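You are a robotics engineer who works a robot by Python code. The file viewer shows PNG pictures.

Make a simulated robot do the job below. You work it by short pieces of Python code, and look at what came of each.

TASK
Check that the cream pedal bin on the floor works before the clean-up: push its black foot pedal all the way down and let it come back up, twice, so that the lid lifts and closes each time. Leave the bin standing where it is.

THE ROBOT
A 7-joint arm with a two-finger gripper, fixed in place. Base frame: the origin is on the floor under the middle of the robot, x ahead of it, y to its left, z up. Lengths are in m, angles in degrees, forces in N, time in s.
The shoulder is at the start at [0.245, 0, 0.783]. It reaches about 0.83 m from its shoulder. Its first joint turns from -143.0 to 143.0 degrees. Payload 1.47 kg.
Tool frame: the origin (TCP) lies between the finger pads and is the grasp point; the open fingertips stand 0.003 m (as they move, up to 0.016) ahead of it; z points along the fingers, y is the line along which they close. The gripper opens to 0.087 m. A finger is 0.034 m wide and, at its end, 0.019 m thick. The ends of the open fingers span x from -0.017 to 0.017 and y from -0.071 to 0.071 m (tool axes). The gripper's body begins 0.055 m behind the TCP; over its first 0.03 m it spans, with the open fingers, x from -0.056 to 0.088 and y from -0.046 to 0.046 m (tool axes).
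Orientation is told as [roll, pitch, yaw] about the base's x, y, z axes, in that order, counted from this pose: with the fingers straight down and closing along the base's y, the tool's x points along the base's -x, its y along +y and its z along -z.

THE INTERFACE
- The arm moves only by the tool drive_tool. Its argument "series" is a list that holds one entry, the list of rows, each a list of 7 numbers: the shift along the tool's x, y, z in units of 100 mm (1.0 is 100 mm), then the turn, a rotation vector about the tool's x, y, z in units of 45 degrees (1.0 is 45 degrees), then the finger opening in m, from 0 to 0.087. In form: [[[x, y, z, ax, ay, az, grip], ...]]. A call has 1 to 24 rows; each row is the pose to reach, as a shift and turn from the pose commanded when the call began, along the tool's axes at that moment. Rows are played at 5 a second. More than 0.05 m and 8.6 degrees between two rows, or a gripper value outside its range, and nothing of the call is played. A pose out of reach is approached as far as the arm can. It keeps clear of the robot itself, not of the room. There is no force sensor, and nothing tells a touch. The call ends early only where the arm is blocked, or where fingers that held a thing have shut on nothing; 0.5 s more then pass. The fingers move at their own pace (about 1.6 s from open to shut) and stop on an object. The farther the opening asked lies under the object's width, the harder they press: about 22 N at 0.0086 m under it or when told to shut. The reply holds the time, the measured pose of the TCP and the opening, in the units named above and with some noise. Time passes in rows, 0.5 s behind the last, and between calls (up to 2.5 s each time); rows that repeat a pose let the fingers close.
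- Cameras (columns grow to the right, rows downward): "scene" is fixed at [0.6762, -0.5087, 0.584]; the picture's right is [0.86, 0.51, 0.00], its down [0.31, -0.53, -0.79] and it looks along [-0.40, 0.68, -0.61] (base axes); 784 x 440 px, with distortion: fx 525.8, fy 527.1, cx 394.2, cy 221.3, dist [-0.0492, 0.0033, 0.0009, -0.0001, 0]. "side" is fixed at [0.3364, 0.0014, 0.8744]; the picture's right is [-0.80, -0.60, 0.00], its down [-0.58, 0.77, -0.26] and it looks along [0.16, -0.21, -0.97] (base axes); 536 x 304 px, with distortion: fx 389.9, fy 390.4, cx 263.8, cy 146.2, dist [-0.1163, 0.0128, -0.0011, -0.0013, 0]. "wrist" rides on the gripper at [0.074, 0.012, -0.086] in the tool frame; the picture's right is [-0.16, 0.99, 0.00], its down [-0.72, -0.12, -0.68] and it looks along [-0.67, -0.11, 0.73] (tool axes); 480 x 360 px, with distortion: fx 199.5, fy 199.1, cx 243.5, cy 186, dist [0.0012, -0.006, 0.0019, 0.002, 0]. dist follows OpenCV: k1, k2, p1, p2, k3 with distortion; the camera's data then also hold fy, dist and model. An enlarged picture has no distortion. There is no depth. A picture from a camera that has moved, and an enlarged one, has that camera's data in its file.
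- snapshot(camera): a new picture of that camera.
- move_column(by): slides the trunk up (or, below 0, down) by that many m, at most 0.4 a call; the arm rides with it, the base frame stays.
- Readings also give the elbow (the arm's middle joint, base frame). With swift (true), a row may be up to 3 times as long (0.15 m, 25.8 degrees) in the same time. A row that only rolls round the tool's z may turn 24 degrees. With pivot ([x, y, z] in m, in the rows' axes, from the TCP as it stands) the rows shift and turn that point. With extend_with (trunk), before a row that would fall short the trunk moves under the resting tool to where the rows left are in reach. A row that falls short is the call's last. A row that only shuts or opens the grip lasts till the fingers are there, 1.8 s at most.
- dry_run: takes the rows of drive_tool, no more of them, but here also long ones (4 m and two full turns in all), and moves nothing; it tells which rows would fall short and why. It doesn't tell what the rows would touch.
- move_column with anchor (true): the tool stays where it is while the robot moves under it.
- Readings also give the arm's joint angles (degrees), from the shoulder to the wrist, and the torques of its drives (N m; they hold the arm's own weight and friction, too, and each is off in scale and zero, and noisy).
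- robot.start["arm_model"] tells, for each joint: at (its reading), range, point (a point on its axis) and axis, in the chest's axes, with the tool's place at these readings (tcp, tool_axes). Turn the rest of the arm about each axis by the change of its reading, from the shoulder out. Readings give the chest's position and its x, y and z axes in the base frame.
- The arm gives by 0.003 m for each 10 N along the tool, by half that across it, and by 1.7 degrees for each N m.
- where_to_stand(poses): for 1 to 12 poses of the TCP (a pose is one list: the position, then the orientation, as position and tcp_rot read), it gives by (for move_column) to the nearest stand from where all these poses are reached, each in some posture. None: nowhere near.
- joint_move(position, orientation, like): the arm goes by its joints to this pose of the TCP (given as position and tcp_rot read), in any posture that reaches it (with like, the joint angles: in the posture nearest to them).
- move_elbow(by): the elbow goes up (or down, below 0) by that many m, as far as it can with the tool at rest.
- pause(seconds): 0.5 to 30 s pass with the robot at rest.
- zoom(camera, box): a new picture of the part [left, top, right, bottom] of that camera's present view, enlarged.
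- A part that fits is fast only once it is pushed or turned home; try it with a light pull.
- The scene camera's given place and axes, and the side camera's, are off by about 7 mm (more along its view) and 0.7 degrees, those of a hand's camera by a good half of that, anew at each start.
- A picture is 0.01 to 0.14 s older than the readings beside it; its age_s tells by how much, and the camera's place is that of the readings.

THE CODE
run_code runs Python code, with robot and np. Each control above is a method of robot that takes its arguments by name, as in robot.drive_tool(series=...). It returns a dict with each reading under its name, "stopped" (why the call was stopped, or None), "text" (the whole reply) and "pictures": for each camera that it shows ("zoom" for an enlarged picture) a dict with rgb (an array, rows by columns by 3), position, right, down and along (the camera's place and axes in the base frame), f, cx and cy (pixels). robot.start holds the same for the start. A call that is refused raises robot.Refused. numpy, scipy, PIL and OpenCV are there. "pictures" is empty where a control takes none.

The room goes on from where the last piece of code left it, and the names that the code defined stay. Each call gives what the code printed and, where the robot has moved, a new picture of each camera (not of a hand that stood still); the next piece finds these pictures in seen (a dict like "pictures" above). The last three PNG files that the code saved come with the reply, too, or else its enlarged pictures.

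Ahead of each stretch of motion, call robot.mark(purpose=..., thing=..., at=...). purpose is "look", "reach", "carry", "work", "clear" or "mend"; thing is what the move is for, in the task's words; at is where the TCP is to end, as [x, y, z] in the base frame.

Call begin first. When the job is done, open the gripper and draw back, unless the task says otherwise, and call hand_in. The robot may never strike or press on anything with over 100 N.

Request:
begin()

```text
The code runs in /workdir/runs/start0.
time_s: 0.0
position: [0.4304, 0.1501, 0.3314]
tcp_rot: [0.0, 0.0, 0.0]
grip_width: 0.0869
joint angles: [-48.0, 4.5, -32.6, 36.7, -88.2, -39.3, -11.2]
joint torques: [0.08, 5.79, -0.42, 0.47, 0.02, -0.03, -0.01]
elbow: [0.2737, 0.182, 0.5126]
trunk travel left (down, up): [-0.073, 1.167]
chest position: [0.0006, 0.0001, 0.6971]
chest axes: [[1.0, -0.0002, 0.0], [0.0002, 1.0, 0.0], [0.0, 0.0, 1.0]]
at 0 s; pictures: scene, wrist, side
```

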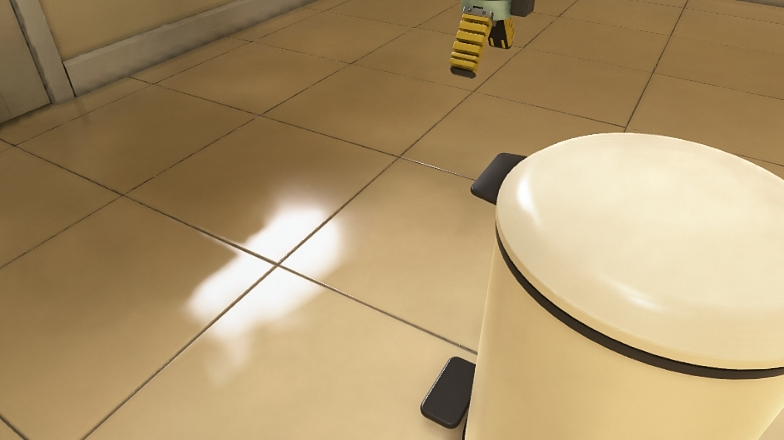

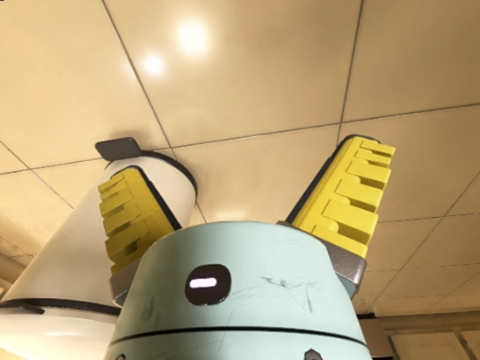

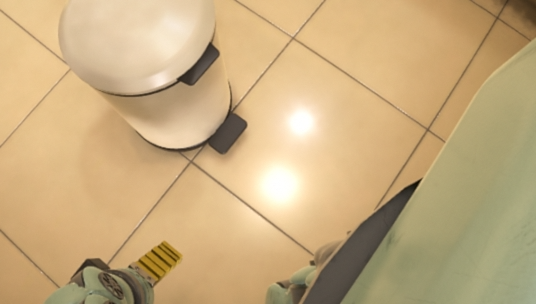

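```python
import cv2, json
from PIL import Image
S=robot.start
print(S.keys())
print(S['arm_model'])
for k,p in S['pictures'].items():
    print(k,{a:(b if a!='rgb' else b.shape) for a,b in p.items()})
z1=robot.zoom(camera='scene',box=[380,320,540,440])
z2=robot.zoom(camera='side',box=[150,30,290,170])
z3=robot.zoom(camera='wrist',box=[70,110,220,220])
for z in (z1,z2,z3):
    p=z['pictures']['zoom'];print({a:(b if a!='rgb' else b.shape) for a,b in p.items()})
```

```text
dict_keys(['stopped', 'text', 'time_s', 'position', 'tcp_rot', 'grip_width', 'joint angles', 'joint torques', 'elbow', 'trunk travel left (down, up)', 'chest position', 'chest axes', 'pictures', 'arm_model'])
{'at': [-48.05, 4.51, -32.59, 36.67, -88.16, -39.35, -11.16], 'range': [[-141.0, 141.0], [-24.0, 37.0], [-36.0, 36.0], [-17.0, 37.0], [-164.0, 164.0], [-39.0, 39.0], [-172.0, 172.0]], 'point': [[0.245, 0.0, 0.085], [0.2524, 0.0082, -0.0932], [0.2471, 0.0402, -0.1774], [0.2733, 0.1807, -0.1834], [0.314, 0.1727, -0.1614], [0.4301, 0.1497, -0.1843], [0.4301, 0.1497, -0.2443]], 'axis': [[0.0, 0.0, -1.0], [2.2311, -2.0055, 0.0], [-1.2999, -1.4461, -0.468], [1.8171, -0.4911, -3.5294], [0.8661, -0.1708, 0.4697], [-0.5812, -2.9432, 0.0014], [-0.0004, -0.0004, -1.0]], 'slides': [False, False, False, False, False, False, False], 'tcp': [0.43, 0.1497, -0.3667], 'tool_axes': [[-1.0, 0.0002, 0.0004], [0.0002, 1.0, -0.0004], [-0.0004, -0.0004, -1.0]]}
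scene {'position': array([ 0.6762, -0.5087,  0.584 ]), 'right': array([0.8627, 0.5057, 0.    ]), 'down': array([ 0.3099, -0.5287, -0.7902]), 'along': array([-0.3996,  0.6817, -0.6129]), 'f': 525.8, 'cx': 394.2, 'cy': 221.3, 'fy': 527.1, 'dist': array([-0.0492,  0.0033,  0.0009, -0.0001,  0.    ]), 'model': 'radial', 'age_s': 0.053, 'rgb': (440, 784, 3)}
wrist {'position': array([0.355 , 0.1617, 0.4176]), 'right': array([ 1.585e-01,  9.874e-01, -3.000e-04]), 'down': array([ 0.724 , -0.1159,  0.68  ]), 'along': array([ 0.6714, -0.108 , -0.7332]), 'f': 199.5, 'cx': 243.5, 'cy': 186.0, 'fy': 199.1, 'dist': array([ 0.0012, -0.006 ,  0.0019,  0.002 ,  0.    ]), 'model': 'radial', 'age_s': 0.053, 'rgb': (360, 480, 3)}
side {'position': array([0.3364, 0.0014, 0.8744]), 'right': array([-0.7971, -0.6038,  0.    ]), 'down': array([-0.5832,  0.77  , -0.2587]), 'along': array([ 0.1562, -0.2062, -0.9659]), 'f': 389.9, 'cx': 263.8, 'cy': 146.2, 'fy': 390.4, 'dist': array([-0.1163,  0.0128, -0.0011, -0.0013,  0.    ]), 'model': 'radial', 'age_s': 0.036, 'rgb': (304, 536, 3)}
{'position': array([ 0.6762, -0.5087,  0.584 ]), 'right': array([0.8627, 0.5057, 0.    ]), 'down': array([ 0.3099, -0.5287, -0.7902]), 'along': array([-0.3996,  0.6817, -0.6129]), 'f': 1911.0, 'cx': 149.8, 'cy': -358.4, 'age_s': 0.053, 'rgb': (443, 784, 3)}
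{'position': array([0.3364, 0.0014, 0.8744]), 'right': array([-0.7971, -0.6038,  0.    ]), 'down': array([-0.5832,  0.77  , -0.2587]), 'along': array([ 0.1562, -0.2062, -0.9659]), 'f': 839.3, 'cx': 364.1, 'cy': 254.5, 'age_s': 0.036, 'rgb': (306, 536, 3)}
{'position': array([0.355 , 0.1617, 0.4176]), 'right': array([ 1.585e-01,  9.874e-01, -3.000e-04]), 'down': array([ 0.724 , -0.1159,  0.68  ]), 'along': array([ 0.6714, -0.108 , -0.7332]), 'f': 630.3, 'cx': 554.1, 'cy': 247.2, 'age_s': 0.053, 'rgb': (358, 480, 3)}
at 0 s; pictures: 002_zoom.png, 003_zoom.png, 004_zoom.png
```

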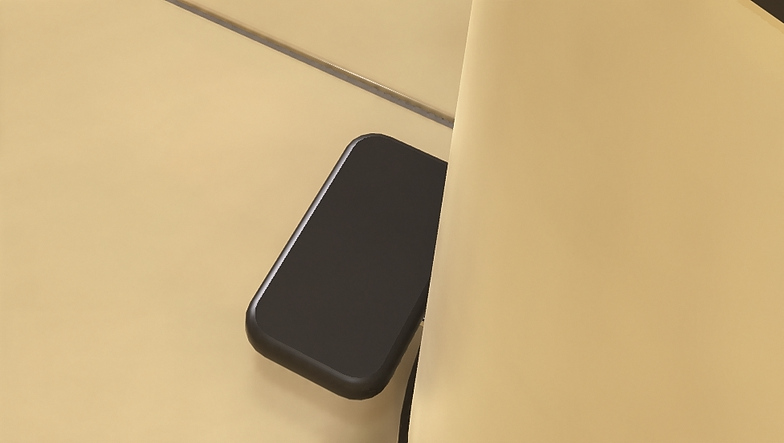

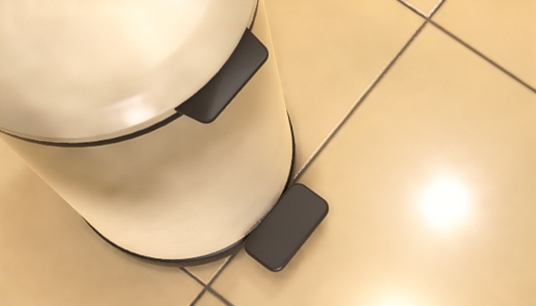

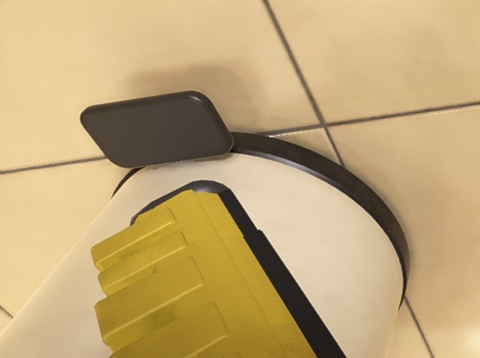

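```python
def ray(p,u,v):
    fx=p['f'];fy=p.get('fy',fx)
    if 'dist' in p:
        K=np.array([[fx,0,p['cx']],[0,fy,p['cy']],[0,0,1]])
        x,y=cv2.undistortPoints(np.array([[[u,v]]],float),K,np.array(p['dist']))[0,0]
    else: x,y=(u-p['cx'])/fx,(v-p['cy'])/fy
    d=x*np.array(p['right'])+y*np.array(p['down'])+np.array(p['along'])
    return np.array(p['position']),d/np.linalg.norm(d)
def tri(rs):
    A=np.zeros((3,3));b=np.zeros(3)
    for o,d in rs:
        M=np.eye(3)-np.outer(d,d);A+=M;b+=M@o
    x=np.linalg.solve(A,b)
    return x,[np.linalg.norm(np.cross(x-o,d)) for o,d in rs]
def onz(p,u,v,z):
    o,d=ray(p,u,v);return o+d*(z-o[2])/d[2]
def proj(p,X):
    X=np.atleast_2d(X)-np.array(p['position'])
    c=np.stack([X@np.array(p[k]) for k in('right','down','along')],1)
    fx=p['f'];fy=p.get('fy',fx)
    K=np.array([[fx,0,p['cx']],[0,fy,p['cy']],[0,0,1]])
    return cv2.projectPoints(c,np.zeros(3),np.zeros(3),K,np.array(p.get('dist',np.zeros(5)),float))[0][:,0]
za=robot.zoom(camera='side',box=[185,105,275,160])['pictures']['zoom']
zb=robot.zoom(camera='side',box=[155,35,245,90])['pictures']['zoom']
zc=robot.zoom(camera='scene',box=[440,135,580,215])['pictures']['zoom']
```

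```text
at 0 s; pictures: 005_zoom.png, 006_zoom.png, 007_zoom.png
```

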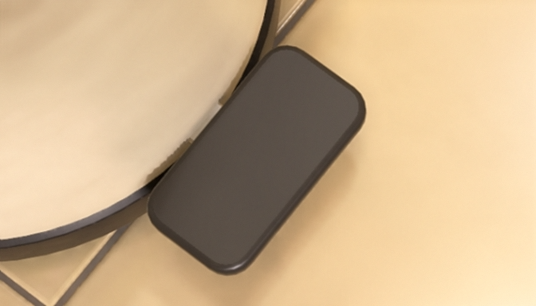

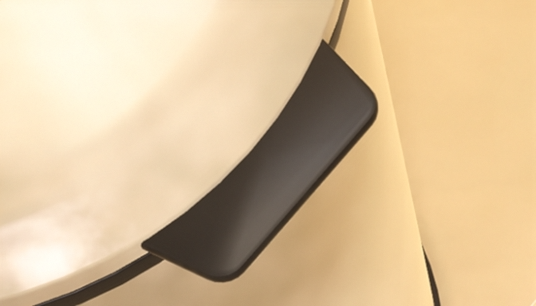

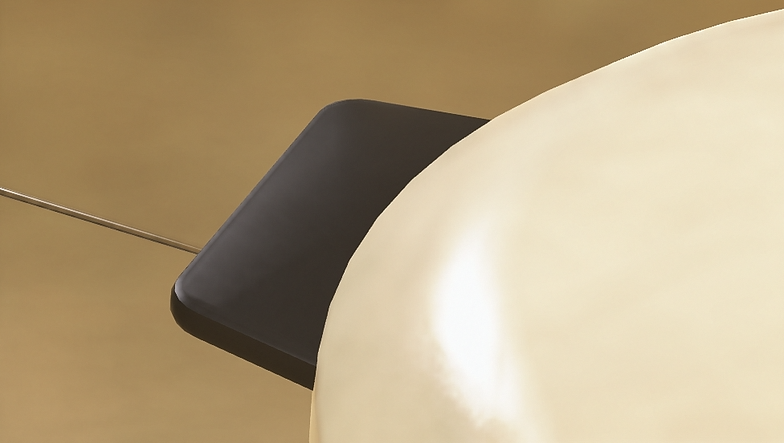

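```python
P1,P2,P3=[z['pictures']['zoom'] for z in(z1,z2,z3)]
np.set_printoptions(precision=4,suppress=True)
for n,obs in dict(A=[(za,232,268),(P1,366,136),(P3,198,97)],B=[(za,361,108),(P1,252,322),(P3,84,112)],C=[(za,288,49),(P1,370,380),(P3,118,165)],D=[(za,153,207),(P3,226,150)],
   tabA=[(zb,228,279),(zc,338,102)],tabB=[(zb,375,106),(zc,176,298)]).items():
    print(n,*tri([ray(*o) for o in obs]))
    if len(obs)==3:
        for i,j in((0,1),(0,2),(1,2)): print('   ',tri([ray(*obs[i]),ray(*obs[j])])[0])
pic=S['pictures']
# floor tile crossings
print(onz(pic['side'],191,161,0),onz(pic['wrist'],172,148,0))
print(onz(pic['side'],293,38,0),onz(pic['side'],428,130,0))
print(onz(pic['scene'],277,264,0),onz(pic['scene'],399,157,0),onz(pic['wrist'],341,123,0))
for u,v in[(86,221),(120,251),(180,267),(240,248),(290,182),(296,150),(289,115)]: print(onz(P2,u,v,0.01))
```

```text
A [ 0.5298 -0.109   0.0404] [np.float64(0.003088359000982551), np.float64(0.0012127400111271254), np.float64(0.002318486363216064)]
    [ 0.5308 -0.1103  0.0442]
    [ 0.5326 -0.1117  0.0335]
    [ 0.5282 -0.1078  0.0395]
B [ 0.5293 -0.1927  0.0397] [np.float64(0.003782685584297431), np.float64(0.0012293536274476705), np.float64(0.0030418605306639242)]
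    [ 0.5307 -0.1937  0.0443]
    [ 0.5318 -0.1963  0.0333]
    [ 0.5273 -0.1915  0.0385]
C [ 0.57   -0.1939  0.0427] [np.float64(0.0019117850112488877), np.float64(0.0008990250022845034), np.float64(0.0016969441721364112)]
    [ 0.5705 -0.1947  0.0458]
    [ 0.572  -0.1968  0.0378]
    [ 0.5692 -0.1928  0.042 ]
D [ 0.573  -0.1117  0.0377] [np.float64(0.0016131070442927389), np.float64(0.0016131070442927562)]
tabA [ 0.5576 -0.1208  0.3529] [np.float64(0.001739073377602095), np.float64(0.001739073377602083)]
tabB [ 0.5581 -0.1844  0.3532] [np.float64(0.001864343044983792), np.float64(0.0018643430449837165)]
[ 0.5903 -0.0557  0.    ] [ 0.5851 -0.0515  0.    ]
[ 0.5898 -0.4558  0.    ] [ 0.1874 -0.4555  0.    ]
[ 0.1869 -0.0552  0.    ] [0.1904 0.3405 0.    ] [0.5835 0.3423 0.    ]
[ 0.7377 -0.0319  0.01  ]
[ 0.6862 -0.0289  0.01  ]
[ 0.6237 -0.0541  0.01  ]
[ 0.5862 -0.1088  0.01  ]
[ 0.5901 -0.1996  0.01  ]
[ 0.6081 -0.2329  0.01  ]
[ 0.6403 -0.261   0.01  ]
at 0 s; pictures: none, as the robot has not moved
```

```python
from scipy.spatial.transform import Rotation as Rot, Slerp
R0=np.diag([-1.,1,-1])
def Rof(rpy): return Rot.from_euler('xyz',rpy,degrees=True).as_matrix()@R0
for th in (25,30,35):
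    r=robot.where_to_stand(poses=[[0.543,-0.151,0.025,0,-th,0],[0.543,-0.151,0.08,0,-th,0],[0.5,-0.151,0.15,0,-th,0]])
    print(th,r['text'])
def rows_from(p0,Ra,poses):
    out=[]
    for p,R,g in poses:
        out.append([*(Ra.T@(np.array(p)-p0)/0.1),*(Rot.from_matrix(Ra.T@R).as_rotvec(degrees=True)/45),g])
    return [[list(map(float,r)) for r in out]]
p0=np.array(S['position']);Ra=Rof(S['tcp_rot'])
print(robot.dry_run(series=rows_from(p0,Ra,[([0.48,-0.1,0.16],Rof([0,-28,0]),0),([0.543,-0.151,0.08],Rof([0,-30,0]),0),([0.543,-0.151,0.025],Rof([0,-30,0]),0)]))['text'])
zf=robot.zoom(camera='scene',box=[410,0,570,90])['pictures']['zoom']
zg=robot.zoom(camera='side',box=[40,220,190,304])['pictures']['zoom']
```

```text
25 by: None
30 by: None
35 by: None
would fall short: row 1, 2, 3 (row 1: joint 3, 4 at its end (1 is at the shoulder); short by 0.302 m and 28.0 degrees; the last pose is in reach with the trunk moved by -0.05 m; with extend_with the robot looks for a place from which the rows are in reach)
at 0 s; pictures: scene, wrist, side, 012_zoom.png, 013_zoom.png
```

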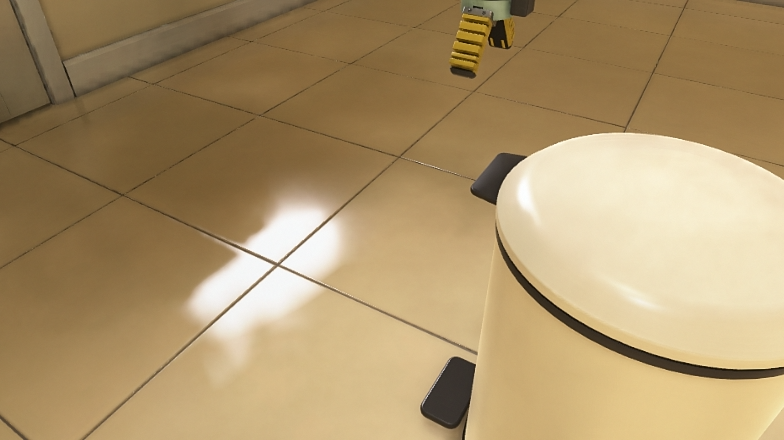

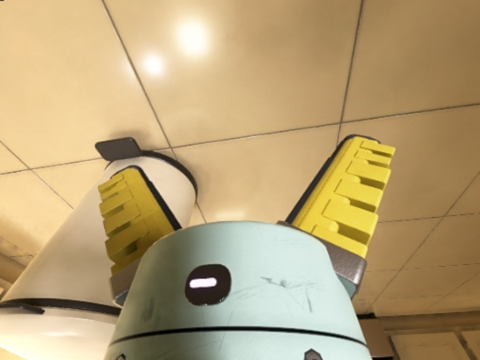

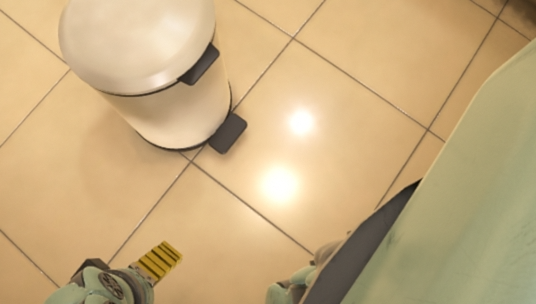

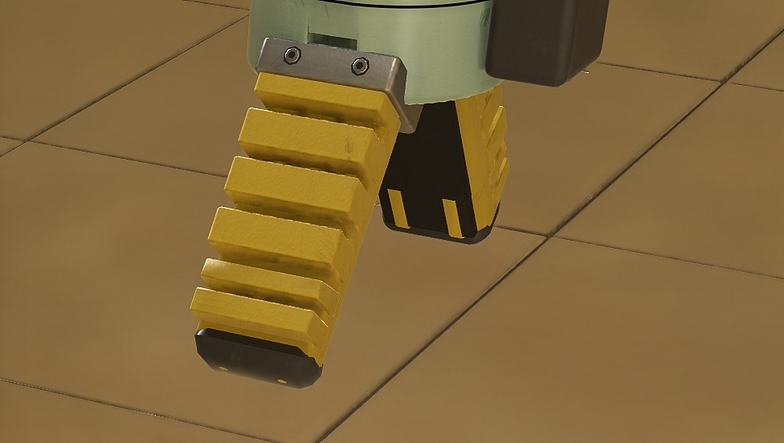

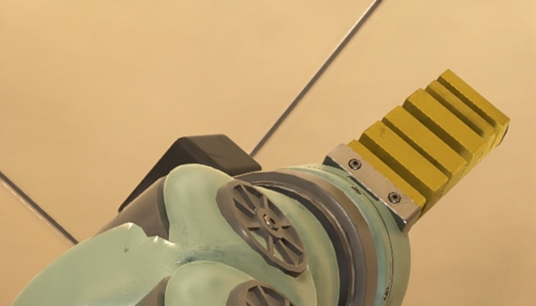

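```python
from scipy.optimize import least_squares
M=S['arm_model'];at=np.array(M['at']);rng=np.array(M['range']);pts=np.array(M['point']);axs=np.array(M['axis'])
ch0=np.array(S['chest position'])
def fk(q,dz=0,all=False):
    R=np.eye(3);t=np.zeros(3);P=[];A=[]
    for i in range(7):
        P.append(R@pts[i]+t+ch0+[0,0,dz]);A.append(R@axs[i])
        Ri=Rot.from_rotvec(axs[i]*np.radians(q[i]-at[i])).as_matrix()
        t=t+R@(pts[i]-Ri@pts[i]);R=R@Ri
    p=R@np.array(M['tcp'])+t+ch0+[0,0,dz];Rt=R@np.array(M['tool_axes']).T
    return (p,Rt,np.array(P),np.array(A)) if all else (p,Rt)
def ik(p,R,q0,dz=0,w=1e-4):
    def f(q):
        a,b=fk(q,dz);return np.r_[a-p,0.3*Rot.from_matrix(R.T@b).as_rotvec(),w*(q-q0)*np.linalg.norm(axs,axis=1)/57]
    r=least_squares(f,np.clip(q0,rng[:,0]+.01,rng[:,1]-.01),bounds=(rng[:,0],rng[:,1]))
    return r.x,np.linalg.norm(r.fun[:6])
rs=np.random.default_rng(0)
for pz in ([0.543,-0.151,0.025],[0.543,-0.151,0.08],[0.5,-0.151,0.15]):
    print(pz,robot.where_to_stand(poses=[[*pz,0,-30,0]])['text'])
    for k in range(8):
        q,e=ik(np.array(pz),Rof([0,-30,0]),at if k==0 else rs.uniform(rng[:,0],rng[:,1]),-0.07)
        print('  ',q.round(1),round(e,4),fk(q,-0.07,True)[2][3])
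```

```text
[0.543, -0.151, 0.025] by: None
   [ 61.6  -1.5  -7.5  15.7  15.4 -14.6 -74.1] 0.0599 [ 0.3412 -0.0788  0.3594]
   [ 61.6  -1.5  -7.5  15.7  15.4 -14.6 -74.1] 0.0599 [ 0.3412 -0.0787  0.3594]
   [-141.   -24.    -1.3   15.4  -46.    -7.9 -172. ] 0.0831 [ 0.3151 -0.0936  0.3704]
   [-141.   -24.    -1.3   15.4  -46.    -7.8 -172. ] 0.0831 [ 0.3151 -0.0936  0.3704]
   [ 70.9  -2.5 -11.9   1.2 164.   -4.6 120.3] 0.0622 [ 0.3357 -0.0813  0.3585]
   [  65.4   -2.2  -15.1    2.3 -164.    -3.5   92.1] 0.0608 [ 0.3518 -0.0719  0.3642]
   [-141.   -24.    -1.3   15.4  -46.    -7.8 -172. ] 0.0831 [ 0.3151 -0.0936  0.3704]
   [  -7.    -6.4   10.1    6.7 -164.    -6.6 -172. ] 0.1229 [0.3139 0.0054 0.3411]
[0.543, -0.151, 0.08] by: 0.0
   [ 59.5   0.3  -7.5  15.6  14.4 -16.2 -69.3] 0.0165 [ 0.3521 -0.089   0.37  ]
   [ 59.5   0.3  -7.5  15.6  14.4 -16.2 -69.3] 0.0165 [ 0.3521 -0.089   0.37  ]
   [  -2.9   -7.4   12.1   10.8 -164.    -2.6 -172. ] 0.1075 [ 0.3041 -0.0053  0.3401]
   [ 59.5   0.3  -7.5  15.6  14.4 -16.2 -69.3] 0.0165 [ 0.3521 -0.089   0.37  ]
   [ 70.4  -1.  -13.    1.3 164.   -2.8 122.2] 0.0192 [ 0.3436 -0.0923  0.3678]
   [135.8  37.   28.9  37.   17.4  28.1 172. ] 0.6102 [ 0.1499 -0.0316  0.69  ]
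   [  61.8   -0.2  -14.2    2.2 -164.    -2.1   98.5] 0.0171 [ 0.3624 -0.0813  0.3743]
   [141.  -18.5 -17.8   7.3  85.4   3.4 111.6] 0.0458 [ 0.3295 -0.0261  0.3505]
[0.5, -0.151, 0.15] by: 0.0
   [ 56.9  -6.9 -29.5  31.8 -23.3 -29.9 -88.2] 0.0 [ 0.3668 -0.0108  0.372 ]
   [ 81.  -12.4 -32.2  15.6 135.4  10.5  99.7] 0.0 [ 0.3485 -0.0149  0.3659]
   [  33.2   10.6   17.4   -8.6  109.7  -18.3 -156.8] 0.0 [ 0.3943 -0.1229  0.4646]
   [113.9  -1.1 -17.5  -2.6  76.7   2.5 172. ] 0.0 [ 0.2637 -0.138   0.3736]
   [-141.   -24.    36.    31.2   46.3  -27.7 -172. ] 0.1589 [0.3248 0.0037 0.3878]
   [130.6 -24.  -36.   12.2  80.8   8.7  90.1] 0.0013 [ 0.3625 -0.0222  0.3878]
   [ 46.9  -4.2  31.3  27.8  75.7 -20.5 -32.5] 0.0 [ 0.2781 -0.104   0.3869]
   [ -84.7  -24.    25.1   13.7  -53.8   -2.  -172. ] 0.0521 [ 0.2752 -0.0881  0.3794]
at 0 s; pictures: scene, wrist, side
```

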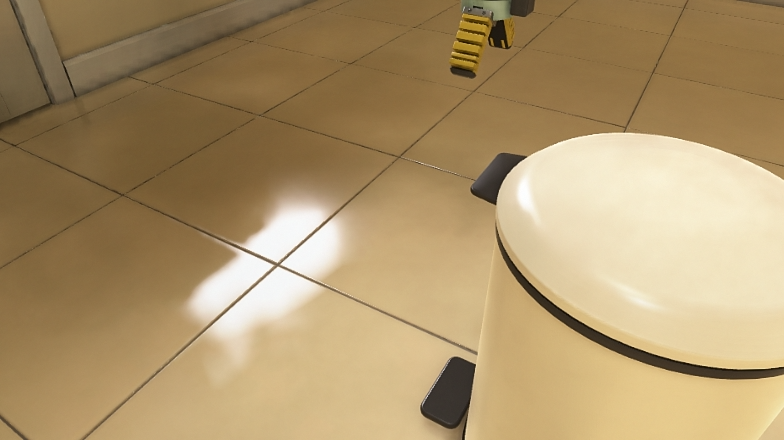

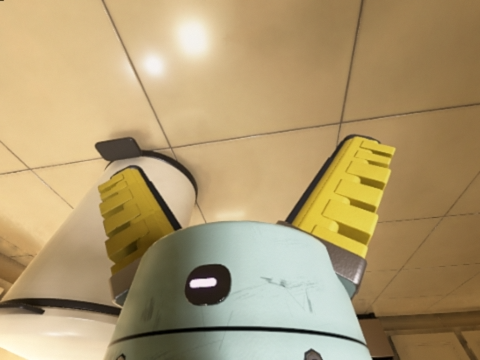

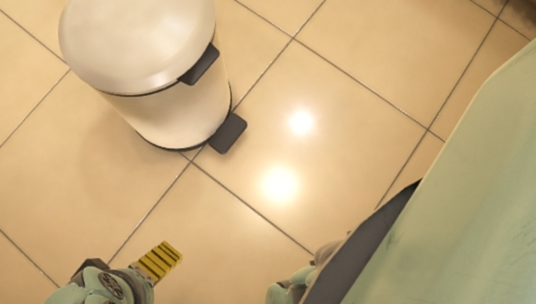

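```python
def dr(poses,dz=0.0):
    return robot.dry_run(series=rows_from(p0,Ra,[(np.array(p)+[0,0,-dz],Rof(r),0) for p,r in poses]))['text'].split('\n')[0]
dz=-0.07
end=[([0.543,-0.151,0.09],[0,-30,0]),([0.543,-0.151,0.03],[0,-30,0]),([0.543,-0.151,0.02],[0,-30,0]),([0.543,-0.151,0.01],[0,-30,0])]
print('direct',dr(end,dz))
for mid in ([([0.5,-0.1,0.13],[0,-28,0])],
            [([0.45,0.1,0.17],[0,-15,0]),([0.5,-0.1,0.12],[0,-28,0])],
            [([0.46,0.12,0.14],[0,-25,0]),([0.5,-0.1,0.11],[0,-30,0])],
            [([0.48,0.12,0.16],[0,-15,0]),([0.51,-0.1,0.10],[0,-30,0])],
            [([0.48,0.14,0.10],[0,-25,0]),([0.51,-0.1,0.09],[0,-30,0])],
            ):
    print(mid,dr(mid+end,dz))
```

```text
direct would fall short: row 1, 2 (row 1: joint 3, 4 at its end (1 is at the shoulder); short by 0.358 m and 29.0 degrees; another posture of the arm reaches the last pose; with extend_with the robot looks for a place from which the rows are in reach)
[([0.5, -0.1, 0.13], [0, -28, 0])] would fall short: row 1, 2, 3, 4 (row 1: joint 3, 4 at its end (1 is at the shoulder); short by 0.286 m and 27.0 degrees; another posture of the arm reaches the last pose; with extend_with the robot looks for a place from which the rows are in reach)
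[([0.45, 0.1, 0.17], [0, -15, 0]), ([0.5, -0.1, 0.12], [0, -28, 0])] would fall short: row 1 (row 1: joint 3, 4 at its end (1 is at the shoulder); short by 0.082 m and 12.0 degrees; another posture of the arm reaches the last pose; with extend_with the robot looks for a place from which the rows are in reach)
[([0.46, 0.12, 0.14], [0, -25, 0]), ([0.5, -0.1, 0.11], [0, -30, 0])] would fall short: row 2 (row 2: the arm would meet the robot's body; short by 0.124 m and 3.0 degrees; another posture of the arm reaches the last pose; with extend_with the robot looks for a place from which the rows are in reach)
[([0.48, 0.12, 0.16], [0, -15, 0]), ([0.51, -0.1, 0.1], [0, -30, 0])] every row is in reach
[([0.48, 0.14, 0.1], [0, -25, 0]), ([0.51, -0.1, 0.09], [0, -30, 0])] every row is in reach
at 0 s; pictures: scene, wrist, side
```

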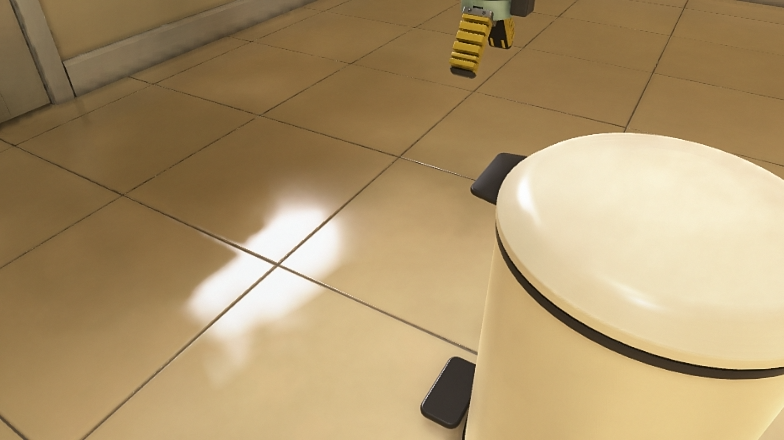

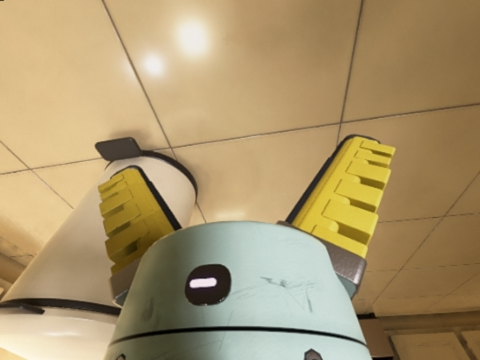

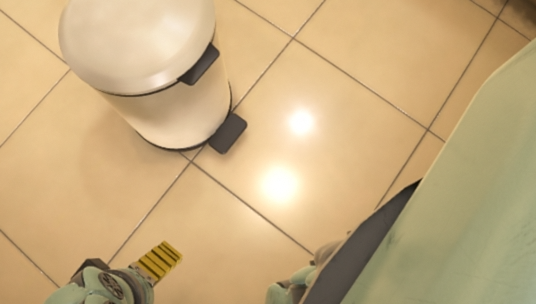

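```python
robot.mark(purpose='reach',thing='black foot pedal',at=[0.535,-0.151,0.09])
r=robot.move_column(by=-0.07);print(r['text'])
p0=np.array(r['position']);Ra=Rof(r['tcp_rot'])
from scipy.interpolate import PchipInterpolator
def smooth(keys,n):
    K=np.array(keys,float);s=np.r_[0,np.cumsum(np.linalg.norm(np.diff(K[:,:3],axis=0),axis=1))];s/=s[-1]
    f=PchipInterpolator(s,K);u=np.arange(1,n+1)/n;u=0.5*u+0.5*(3*u**2-2*u**3)
    return [(k[:3],k[3:]) for k in f(u)]
path=smooth([[*p0,0,0,0],[0.48,0.11,0.16,0,-16,0],[0.505,-0.05,0.11,0,-28,0],[0.535,-0.151,0.09,0,-30,0]],14)
end=[([0.543,-0.151,z],[0,-30,0]) for z in (0.07,0.04,0.03,0.02,0.01)]
print(dr(path+end))
```

```text
time_s: 2.0
position: [0.4304, 0.1498, 0.2606]
tcp_rot: [0.0, 0.0, 0.0]
grip_width: 0.0869
joint angles: [-48.0, 4.5, -32.6, 36.6, -88.0, -39.3, -11.1]
joint torques: [0.07, 5.99, -0.47, 0.46, 0.01, -0.02, -0.02]
elbow: [0.2732, 0.178, 0.444]
trunk travel left (down, up): [-0.003, 1.237]
chest position: [-0.0002, 0.0006, 0.6291]
chest axes: [[1.0, 0.0, 0.0], [0.0, 1.0, 0.0], [0.0, 0.0, 1.0]]
every row is in reach
at 2 s; pictures: scene, wrist, side
```

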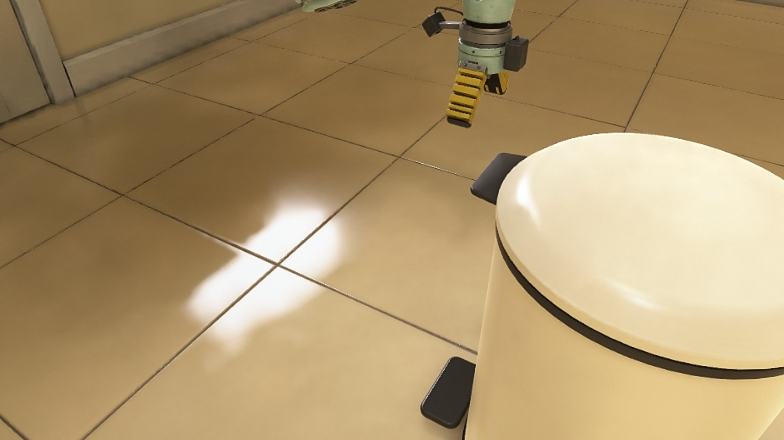

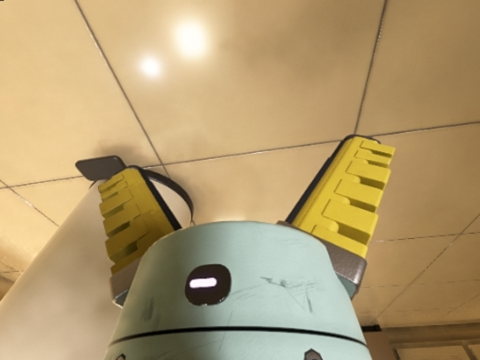

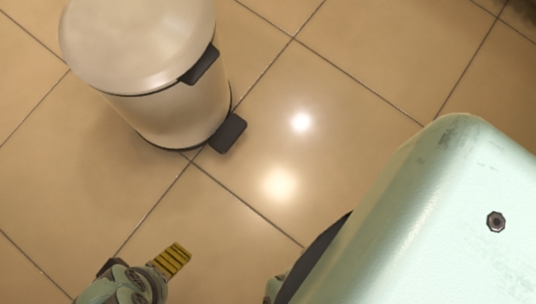

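```python
cmd_p=p0.copy();cmd_R=Ra.copy()
def go(poses,g=0.0):
    global cmd_p,cmd_R
    gs=g if hasattr(g,'__len__') else [g]*len(poses)
    r=robot.drive_tool(series=rows_from(cmd_p,cmd_R,[(p,Rof(o),gg) for (p,o),gg in zip(poses,gs)]))
    cmd_p=np.array(poses[-1][0],float);cmd_R=Rof(poses[-1][1])
    print(r['stopped']);print(r['text']);return r
robot.mark(purpose='reach',thing='black foot pedal',at=[0.535,-0.151,0.09])
r=go(path)
h1=robot.zoom(camera='scene',box=[300,260,560,440])['pictures']['zoom']
h2=robot.zoom(camera='wrist',box=[120,20,360,200])['pictures']['zoom']
h3=robot.zoom(camera='side',box=[170,80,310,170])['pictures']['zoom']
```

```text
None
time_s: 5.4
position: [0.5333, -0.149, 0.0897]
tcp_rot: [0.1, -29.9, 0.2]
grip_width: 0.0001
joint angles: [41.1, -1.5, 0.5, 23.7, 21.7, -22.7, -45.2]
joint torques: [-0.35, 5.58, -0.83, 4.13, 0.54, 0.4, 0.03]
elbow: [0.301, -0.0525, 0.2976]
joints allow a turn about the tool's z of: [280.0, -180.0]
trunk travel left (down, up): [-0.003, 1.237]
chest position: [-0.0004, 0.001, 0.6286]
chest axes: [[1.0, 0.0, -0.0002], [0.0, 1.0, 0.0003], [0.0002, -0.0003, 1.0]]
at 5 s; pictures: scene, wrist, side, 030_zoom.png, 031_zoom.png, 032_zoom.png
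```

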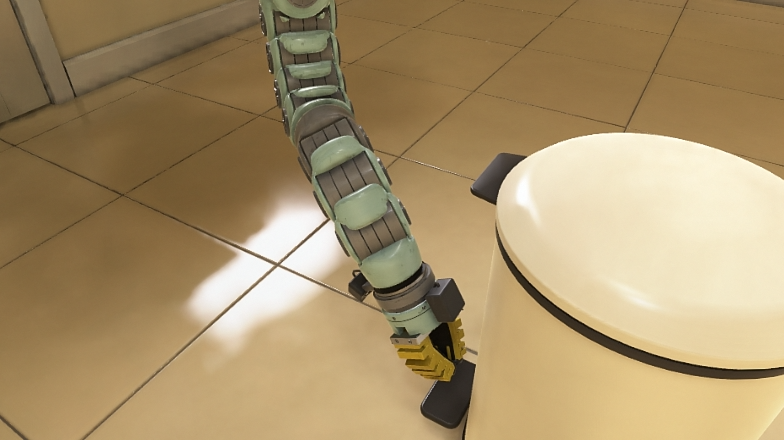

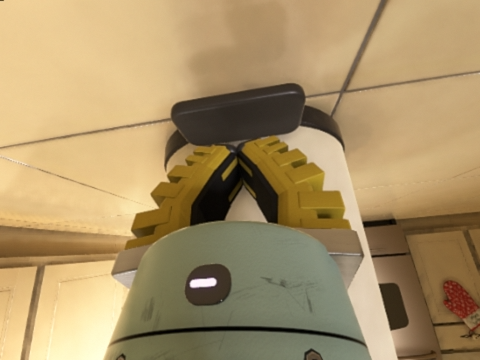

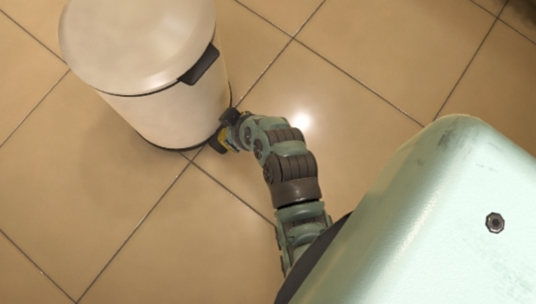

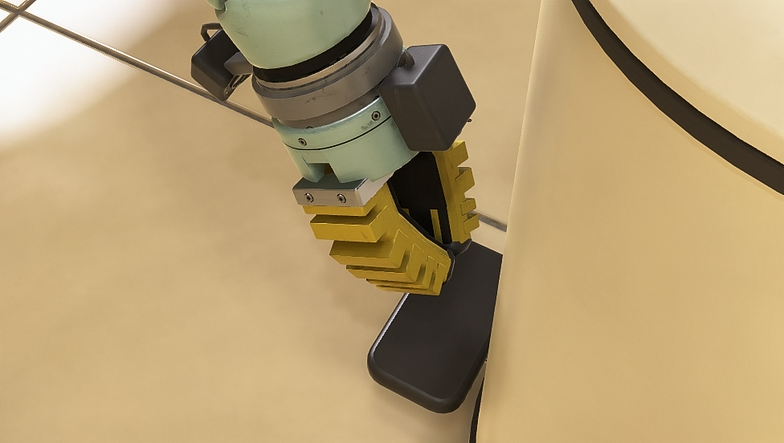

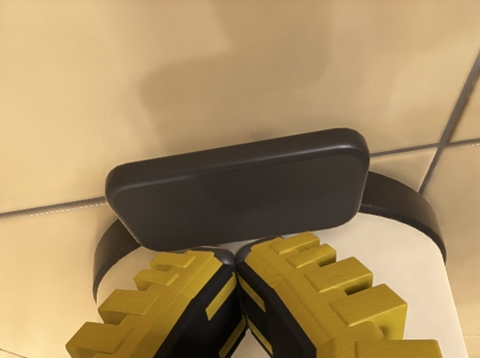

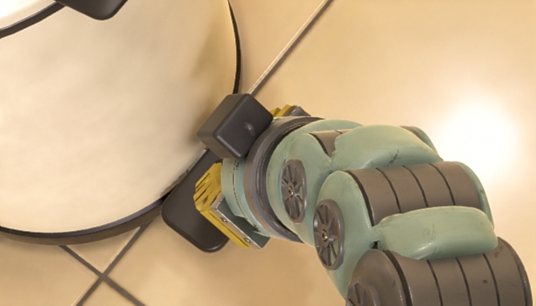

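```python
print(h2['position'])
for n,obs in dict(A=[(h2,362,152),(P1,366,136),(P3,198,97),(za,232,268)],B=[(h2,113,192),(P1,252,322),(P3,84,112),(za,361,108)],C=[(h2,147,247),(P1,370,380),(P3,118,165),(za,288,49)],D=[(h2,351,219),(P3,226,150),(za,153,207)]).items():
    x,e=tri([ray(*o) for o in obs]);print(n,x,np.array(e),tri([ray(*o) for o in obs[:2]])[0])
pt=np.array(r['position']);Rt=Rof(r['tcp_rot'])
# fingertips in the tool frame, on the plane x=+0.017 (wrist) or x=-0.017 (scene)
def ontool(p,u,v,x):
    o,d=ray(p,u,v);o=Rt.T@(o-pt);d=Rt.T@d;return o+d*(x-o[0])/d[0]
for uv in[(235,262),(222,250),(252,243),(317,238),(334,252),(152,259),(372,272)]: print(uv,ontool(h2,*uv,0.016))
for uv in[(452,255),(440,294),(449,278),(471,243)]: print(uv,ontool(h1,*uv,-0.016))
# base ring
for uv in[(370,172),(410,187),(437,225),(118,218),(96,255)]: print(onz(h2,*uv,0.0))
start_pics=S['pictures'];hover=r
```

```text
[ 0.4255 -0.1384  0.1276]
A [ 0.53   -0.1093  0.0404] [0.0007 0.0014 0.0025 0.0029] [ 0.529  -0.1099  0.0418]
B [ 0.5295 -0.1924  0.0402] [0.001  0.0011 0.0034 0.0036] [ 0.5289 -0.192   0.041 ]
C [ 0.5699 -0.1944  0.041 ] [0.0022 0.0022 0.0006 0.0024] [ 0.5686 -0.1935  0.0407]
D [ 0.5719 -0.1102  0.0391] [0.0019 0.0016 0.0022] [ 0.5691 -0.1094  0.0405]
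(235, 262) [ 0.016  -0.0024  0.006 ]
(222, 250) [ 0.016  -0.0065  0.0133]
(252, 243) [0.016  0.0024 0.0149]
(317, 238) [0.016  0.021  0.0126]
(334, 252) [0.016  0.0245 0.0043]
(152, 259) [ 0.016  -0.0279  0.0138]
(372, 272) [ 0.016   0.0319 -0.0068]
(452, 255) [-0.016  -0.0072  0.0042]
(440, 294) [-0.016  -0.0256  0.0101]
(449, 278) [-0.016  -0.0158  0.01  ]
(471, 243) [-0.016   0.0078  0.0109]
[ 0.5938 -0.0908  0.    ]
[ 0.611  -0.0675  0.    ]
[ 0.655  -0.0401  0.    ]
[ 0.5996 -0.224   0.    ]
[ 0.6334 -0.2547  0.    ]
at 5 s; pictures: none, as the robot has not moved
```

```python
O=[0,-30,0]
robot.mark(purpose='work',thing='black foot pedal',at=[0.549,-0.151,0.041])
r=go([([0.543,-0.151,0.080],O),([0.548,-0.151,0.070],O)]+[([0.549,-0.151,z],O) for z in(0.062,0.056,0.050,0.045,0.041)])
def looks():
    a=robot.zoom(camera='scene',box=[350,320,560,440])['pictures']['zoom']
    b=robot.zoom(camera='wrist',box=[120,70,360,250])['pictures']['zoom']
    return a,b
a1,b1=looks();r1=r
```

```text
None
time_s: 7.2
position: [0.5483, -0.15, 0.0426]
tcp_rot: [-0.1, -30.1, 0.2]
grip_width: 0.0001
joint angles: [38.6, 1.3, 0.3, 17.6, 23.8, -17.4, -49.7]
joint torques: [0.13, 2.02, 0.68, -3.47, -0.11, -0.08, -0.04]
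elbow: [0.3213, -0.0629, 0.2862]
joints allow a turn about the tool's z of: [290.0, -140.0]
trunk travel left (down, up): [-0.003, 1.237]
chest position: [0.001, 0.0004, 0.6275]
chest axes: [[1.0, 0.0, 0.0003], [0.0, 1.0, 0.0003], [-0.0003, -0.0003, 1.0]]
at 7 s; pictures: scene, wrist, side, 035_zoom.png, 036_zoom.png
```

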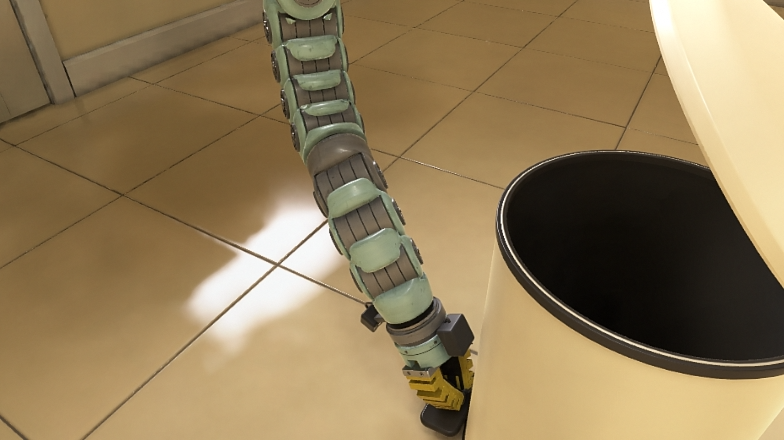

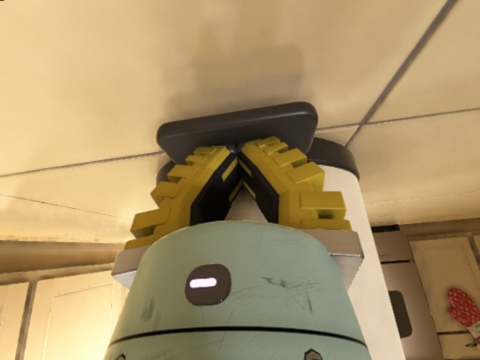

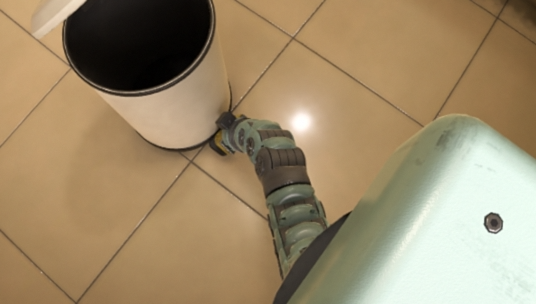

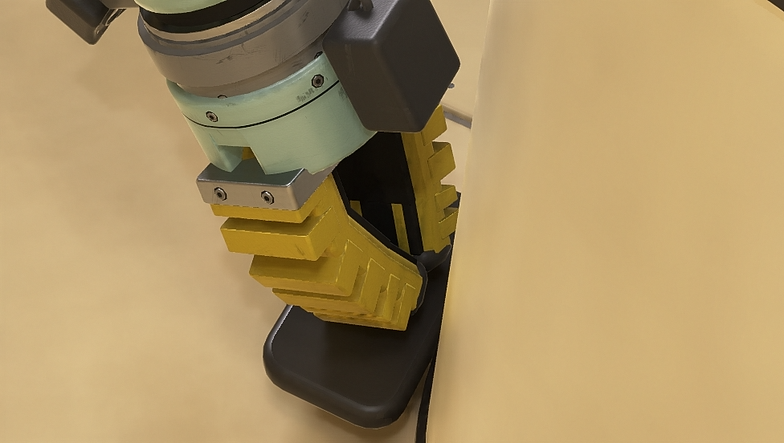

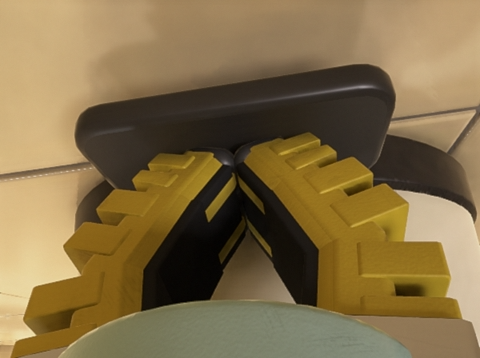

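```python
print(tri([ray(a1,270,352),ray(b1,82,135)]))
robot.mark(purpose='work',thing='black foot pedal',at=[0.549,-0.151,0.035])
r=go([([0.549,-0.151,z],O) for z in(0.038,0.035)])
a2,b2=looks();r2=r
```

```text
(array([ 0.5283, -0.1916,  0.0216]), [np.float64(0.0004080938398114515), np.float64(0.0004080938398113954)])
None
time_s: 8.2
position: [0.5481, -0.1503, 0.0372]
tcp_rot: [0.0, -29.9, 0.2]
grip_width: 0.0001
joint angles: [38.5, 1.6, 0.3, 16.8, 24.5, -16.8, -50.8]
joint torques: [0.1, 2.58, 0.39, -2.09, 0.11, -0.15, -0.08]
elbow: [0.3252, -0.0639, 0.2861]
joints allow a turn about the tool's z of: [290.0, -140.0]
trunk travel left (down, up): [-0.003, 1.237]
chest position: [0.0011, 0.0003, 0.6276]
chest axes: [[1.0, 0.0, 0.0004], [0.0, 1.0, 0.0002], [-0.0004, -0.0002, 1.0]]
at 8 s; pictures: scene, wrist, side, 039_zoom.png, 040_zoom.png
```

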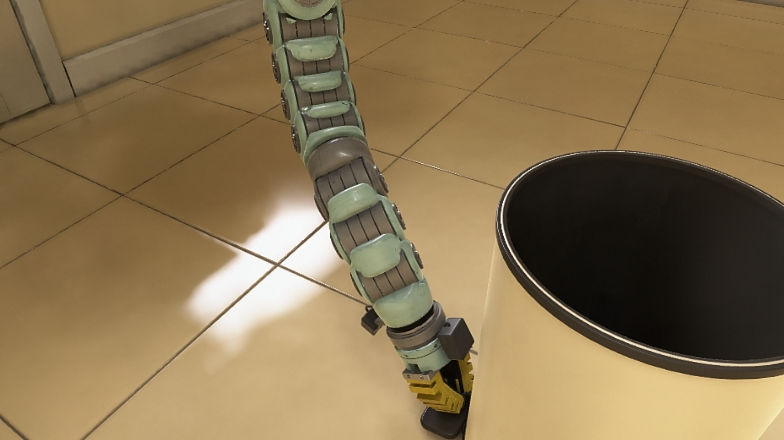

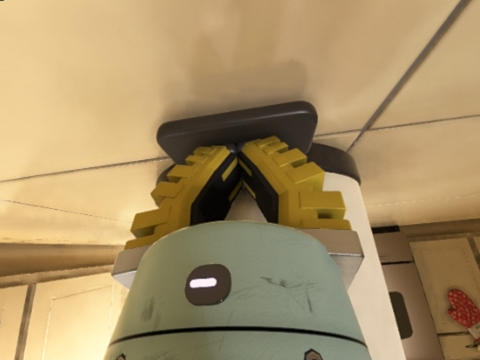

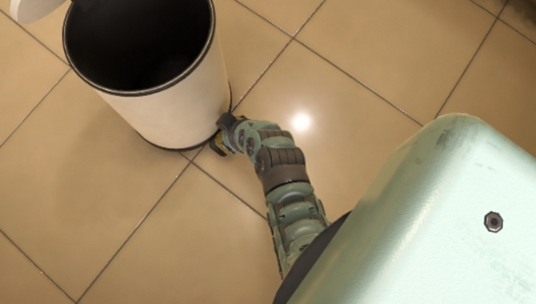

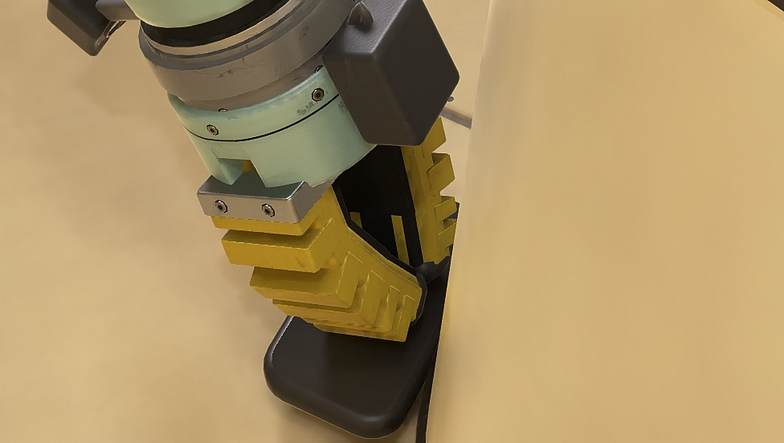

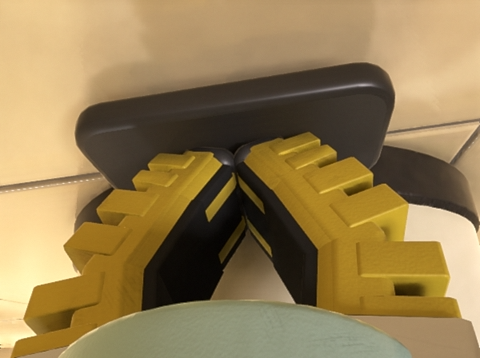

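```python
s2=robot.zoom(camera='side',box=[0,0,130,74])['pictures']['zoom']
robot.mark(purpose='work',thing='black foot pedal',at=[0.549,-0.151,0.030])
r=go([([0.549,-0.151,z],O) for z in(0.0325,0.030)])
a3,b3=looks();r3=r
s3=robot.zoom(camera='side',box=[0,0,130,74])['pictures']['zoom']
Image.fromarray(np.hstack([s2['rgb'],s3['rgb']])).save('lid.png')
Image.fromarray(a3['rgb']).save('a.png');Image.fromarray(b3['rgb']).save('b.png')
```

```text
None
time_s: 9.1
position: [0.5485, -0.1512, 0.0332]
tcp_rot: [-0.1, -29.9, 0.2]
grip_width: 0.0001
joint angles: [38.3, 1.9, 0.2, 16.0, 25.0, -16.2, -51.5]
joint torques: [-0.18, 0.35, 0.64, -3.89, -0.06, -0.69, -0.01]
elbow: [0.3228, -0.0655, 0.2868]
joints allow a turn about the tool's z of: [290.0, -140.0]
trunk travel left (down, up): [-0.003, 1.237]
chest position: [0.0005, 0.0003, 0.6277]
chest axes: [[1.0, 0.0, -0.0001], [0.0, 1.0, 0.0002], [0.0001, -0.0002, 1.0]]
at 9 s; pictures: scene, wrist, side, lid.png, a.png, b.png
```

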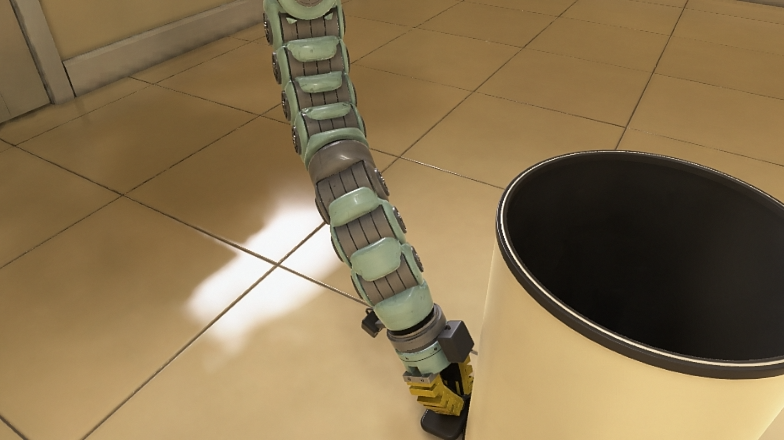

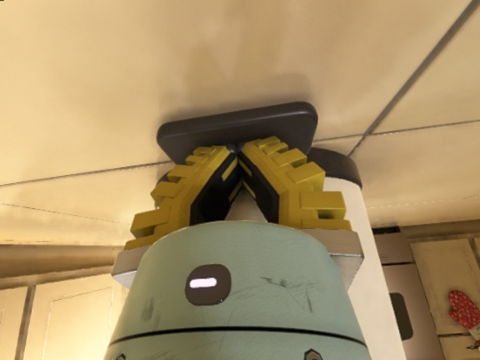

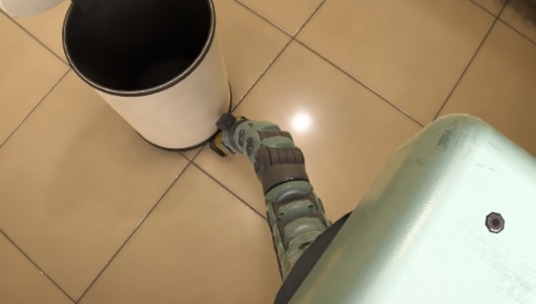

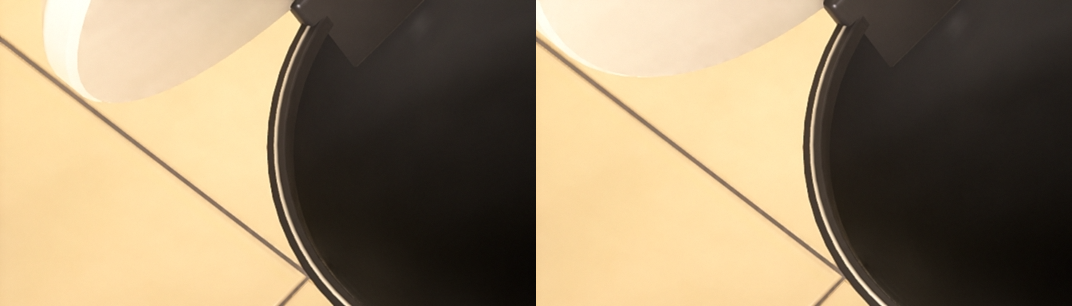

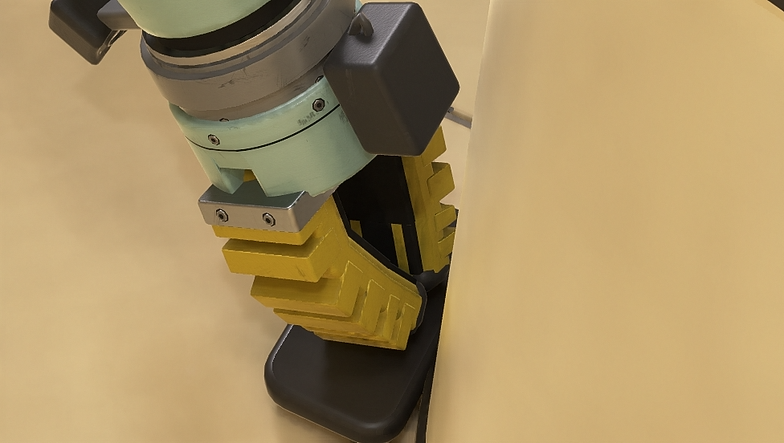

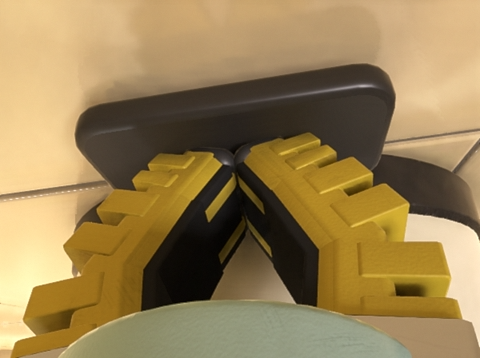

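```python
robot.mark(purpose='work',thing='black foot pedal',at=[0.549,-0.151,0.027])
r=go([([0.549,-0.151,0.027],O)])
a4,b4=looks();r4=r
s4=robot.zoom(camera='side',box=[0,0,130,74])['pictures']['zoom']
Image.fromarray(np.hstack([s3['rgb'],s4['rgb']])).save('lid.png')
Image.fromarray(np.hstack([a3['rgb'][:,150:550],a4['rgb'][:,150:550]])).save('a.png')
```

```text
None
time_s: 9.5
position: [0.5491, -0.1505, 0.0336]
tcp_rot: [-0.2, -29.9, 0.0]
grip_width: 0.0001
joint angles: [38.2, 2.0, 0.3, 15.9, 25.1, -16.0, -51.7]
joint torques: [-0.2, -2.89, 1.17, -8.98, -0.41, -1.3, 0.03]
elbow: [0.3265, -0.0645, 0.2886]
joints allow a turn about the tool's z of: [280.0, -130.0]
trunk travel left (down, up): [-0.003, 1.237]
chest position: [-0.0002, 0.0014, 0.6284]
chest axes: [[1.0, 0.0, -0.0001], [0.0, 1.0, 0.0006], [0.0001, -0.0006, 1.0]]
at 9 s; pictures: scene, wrist, side, lid.png, a.png
```

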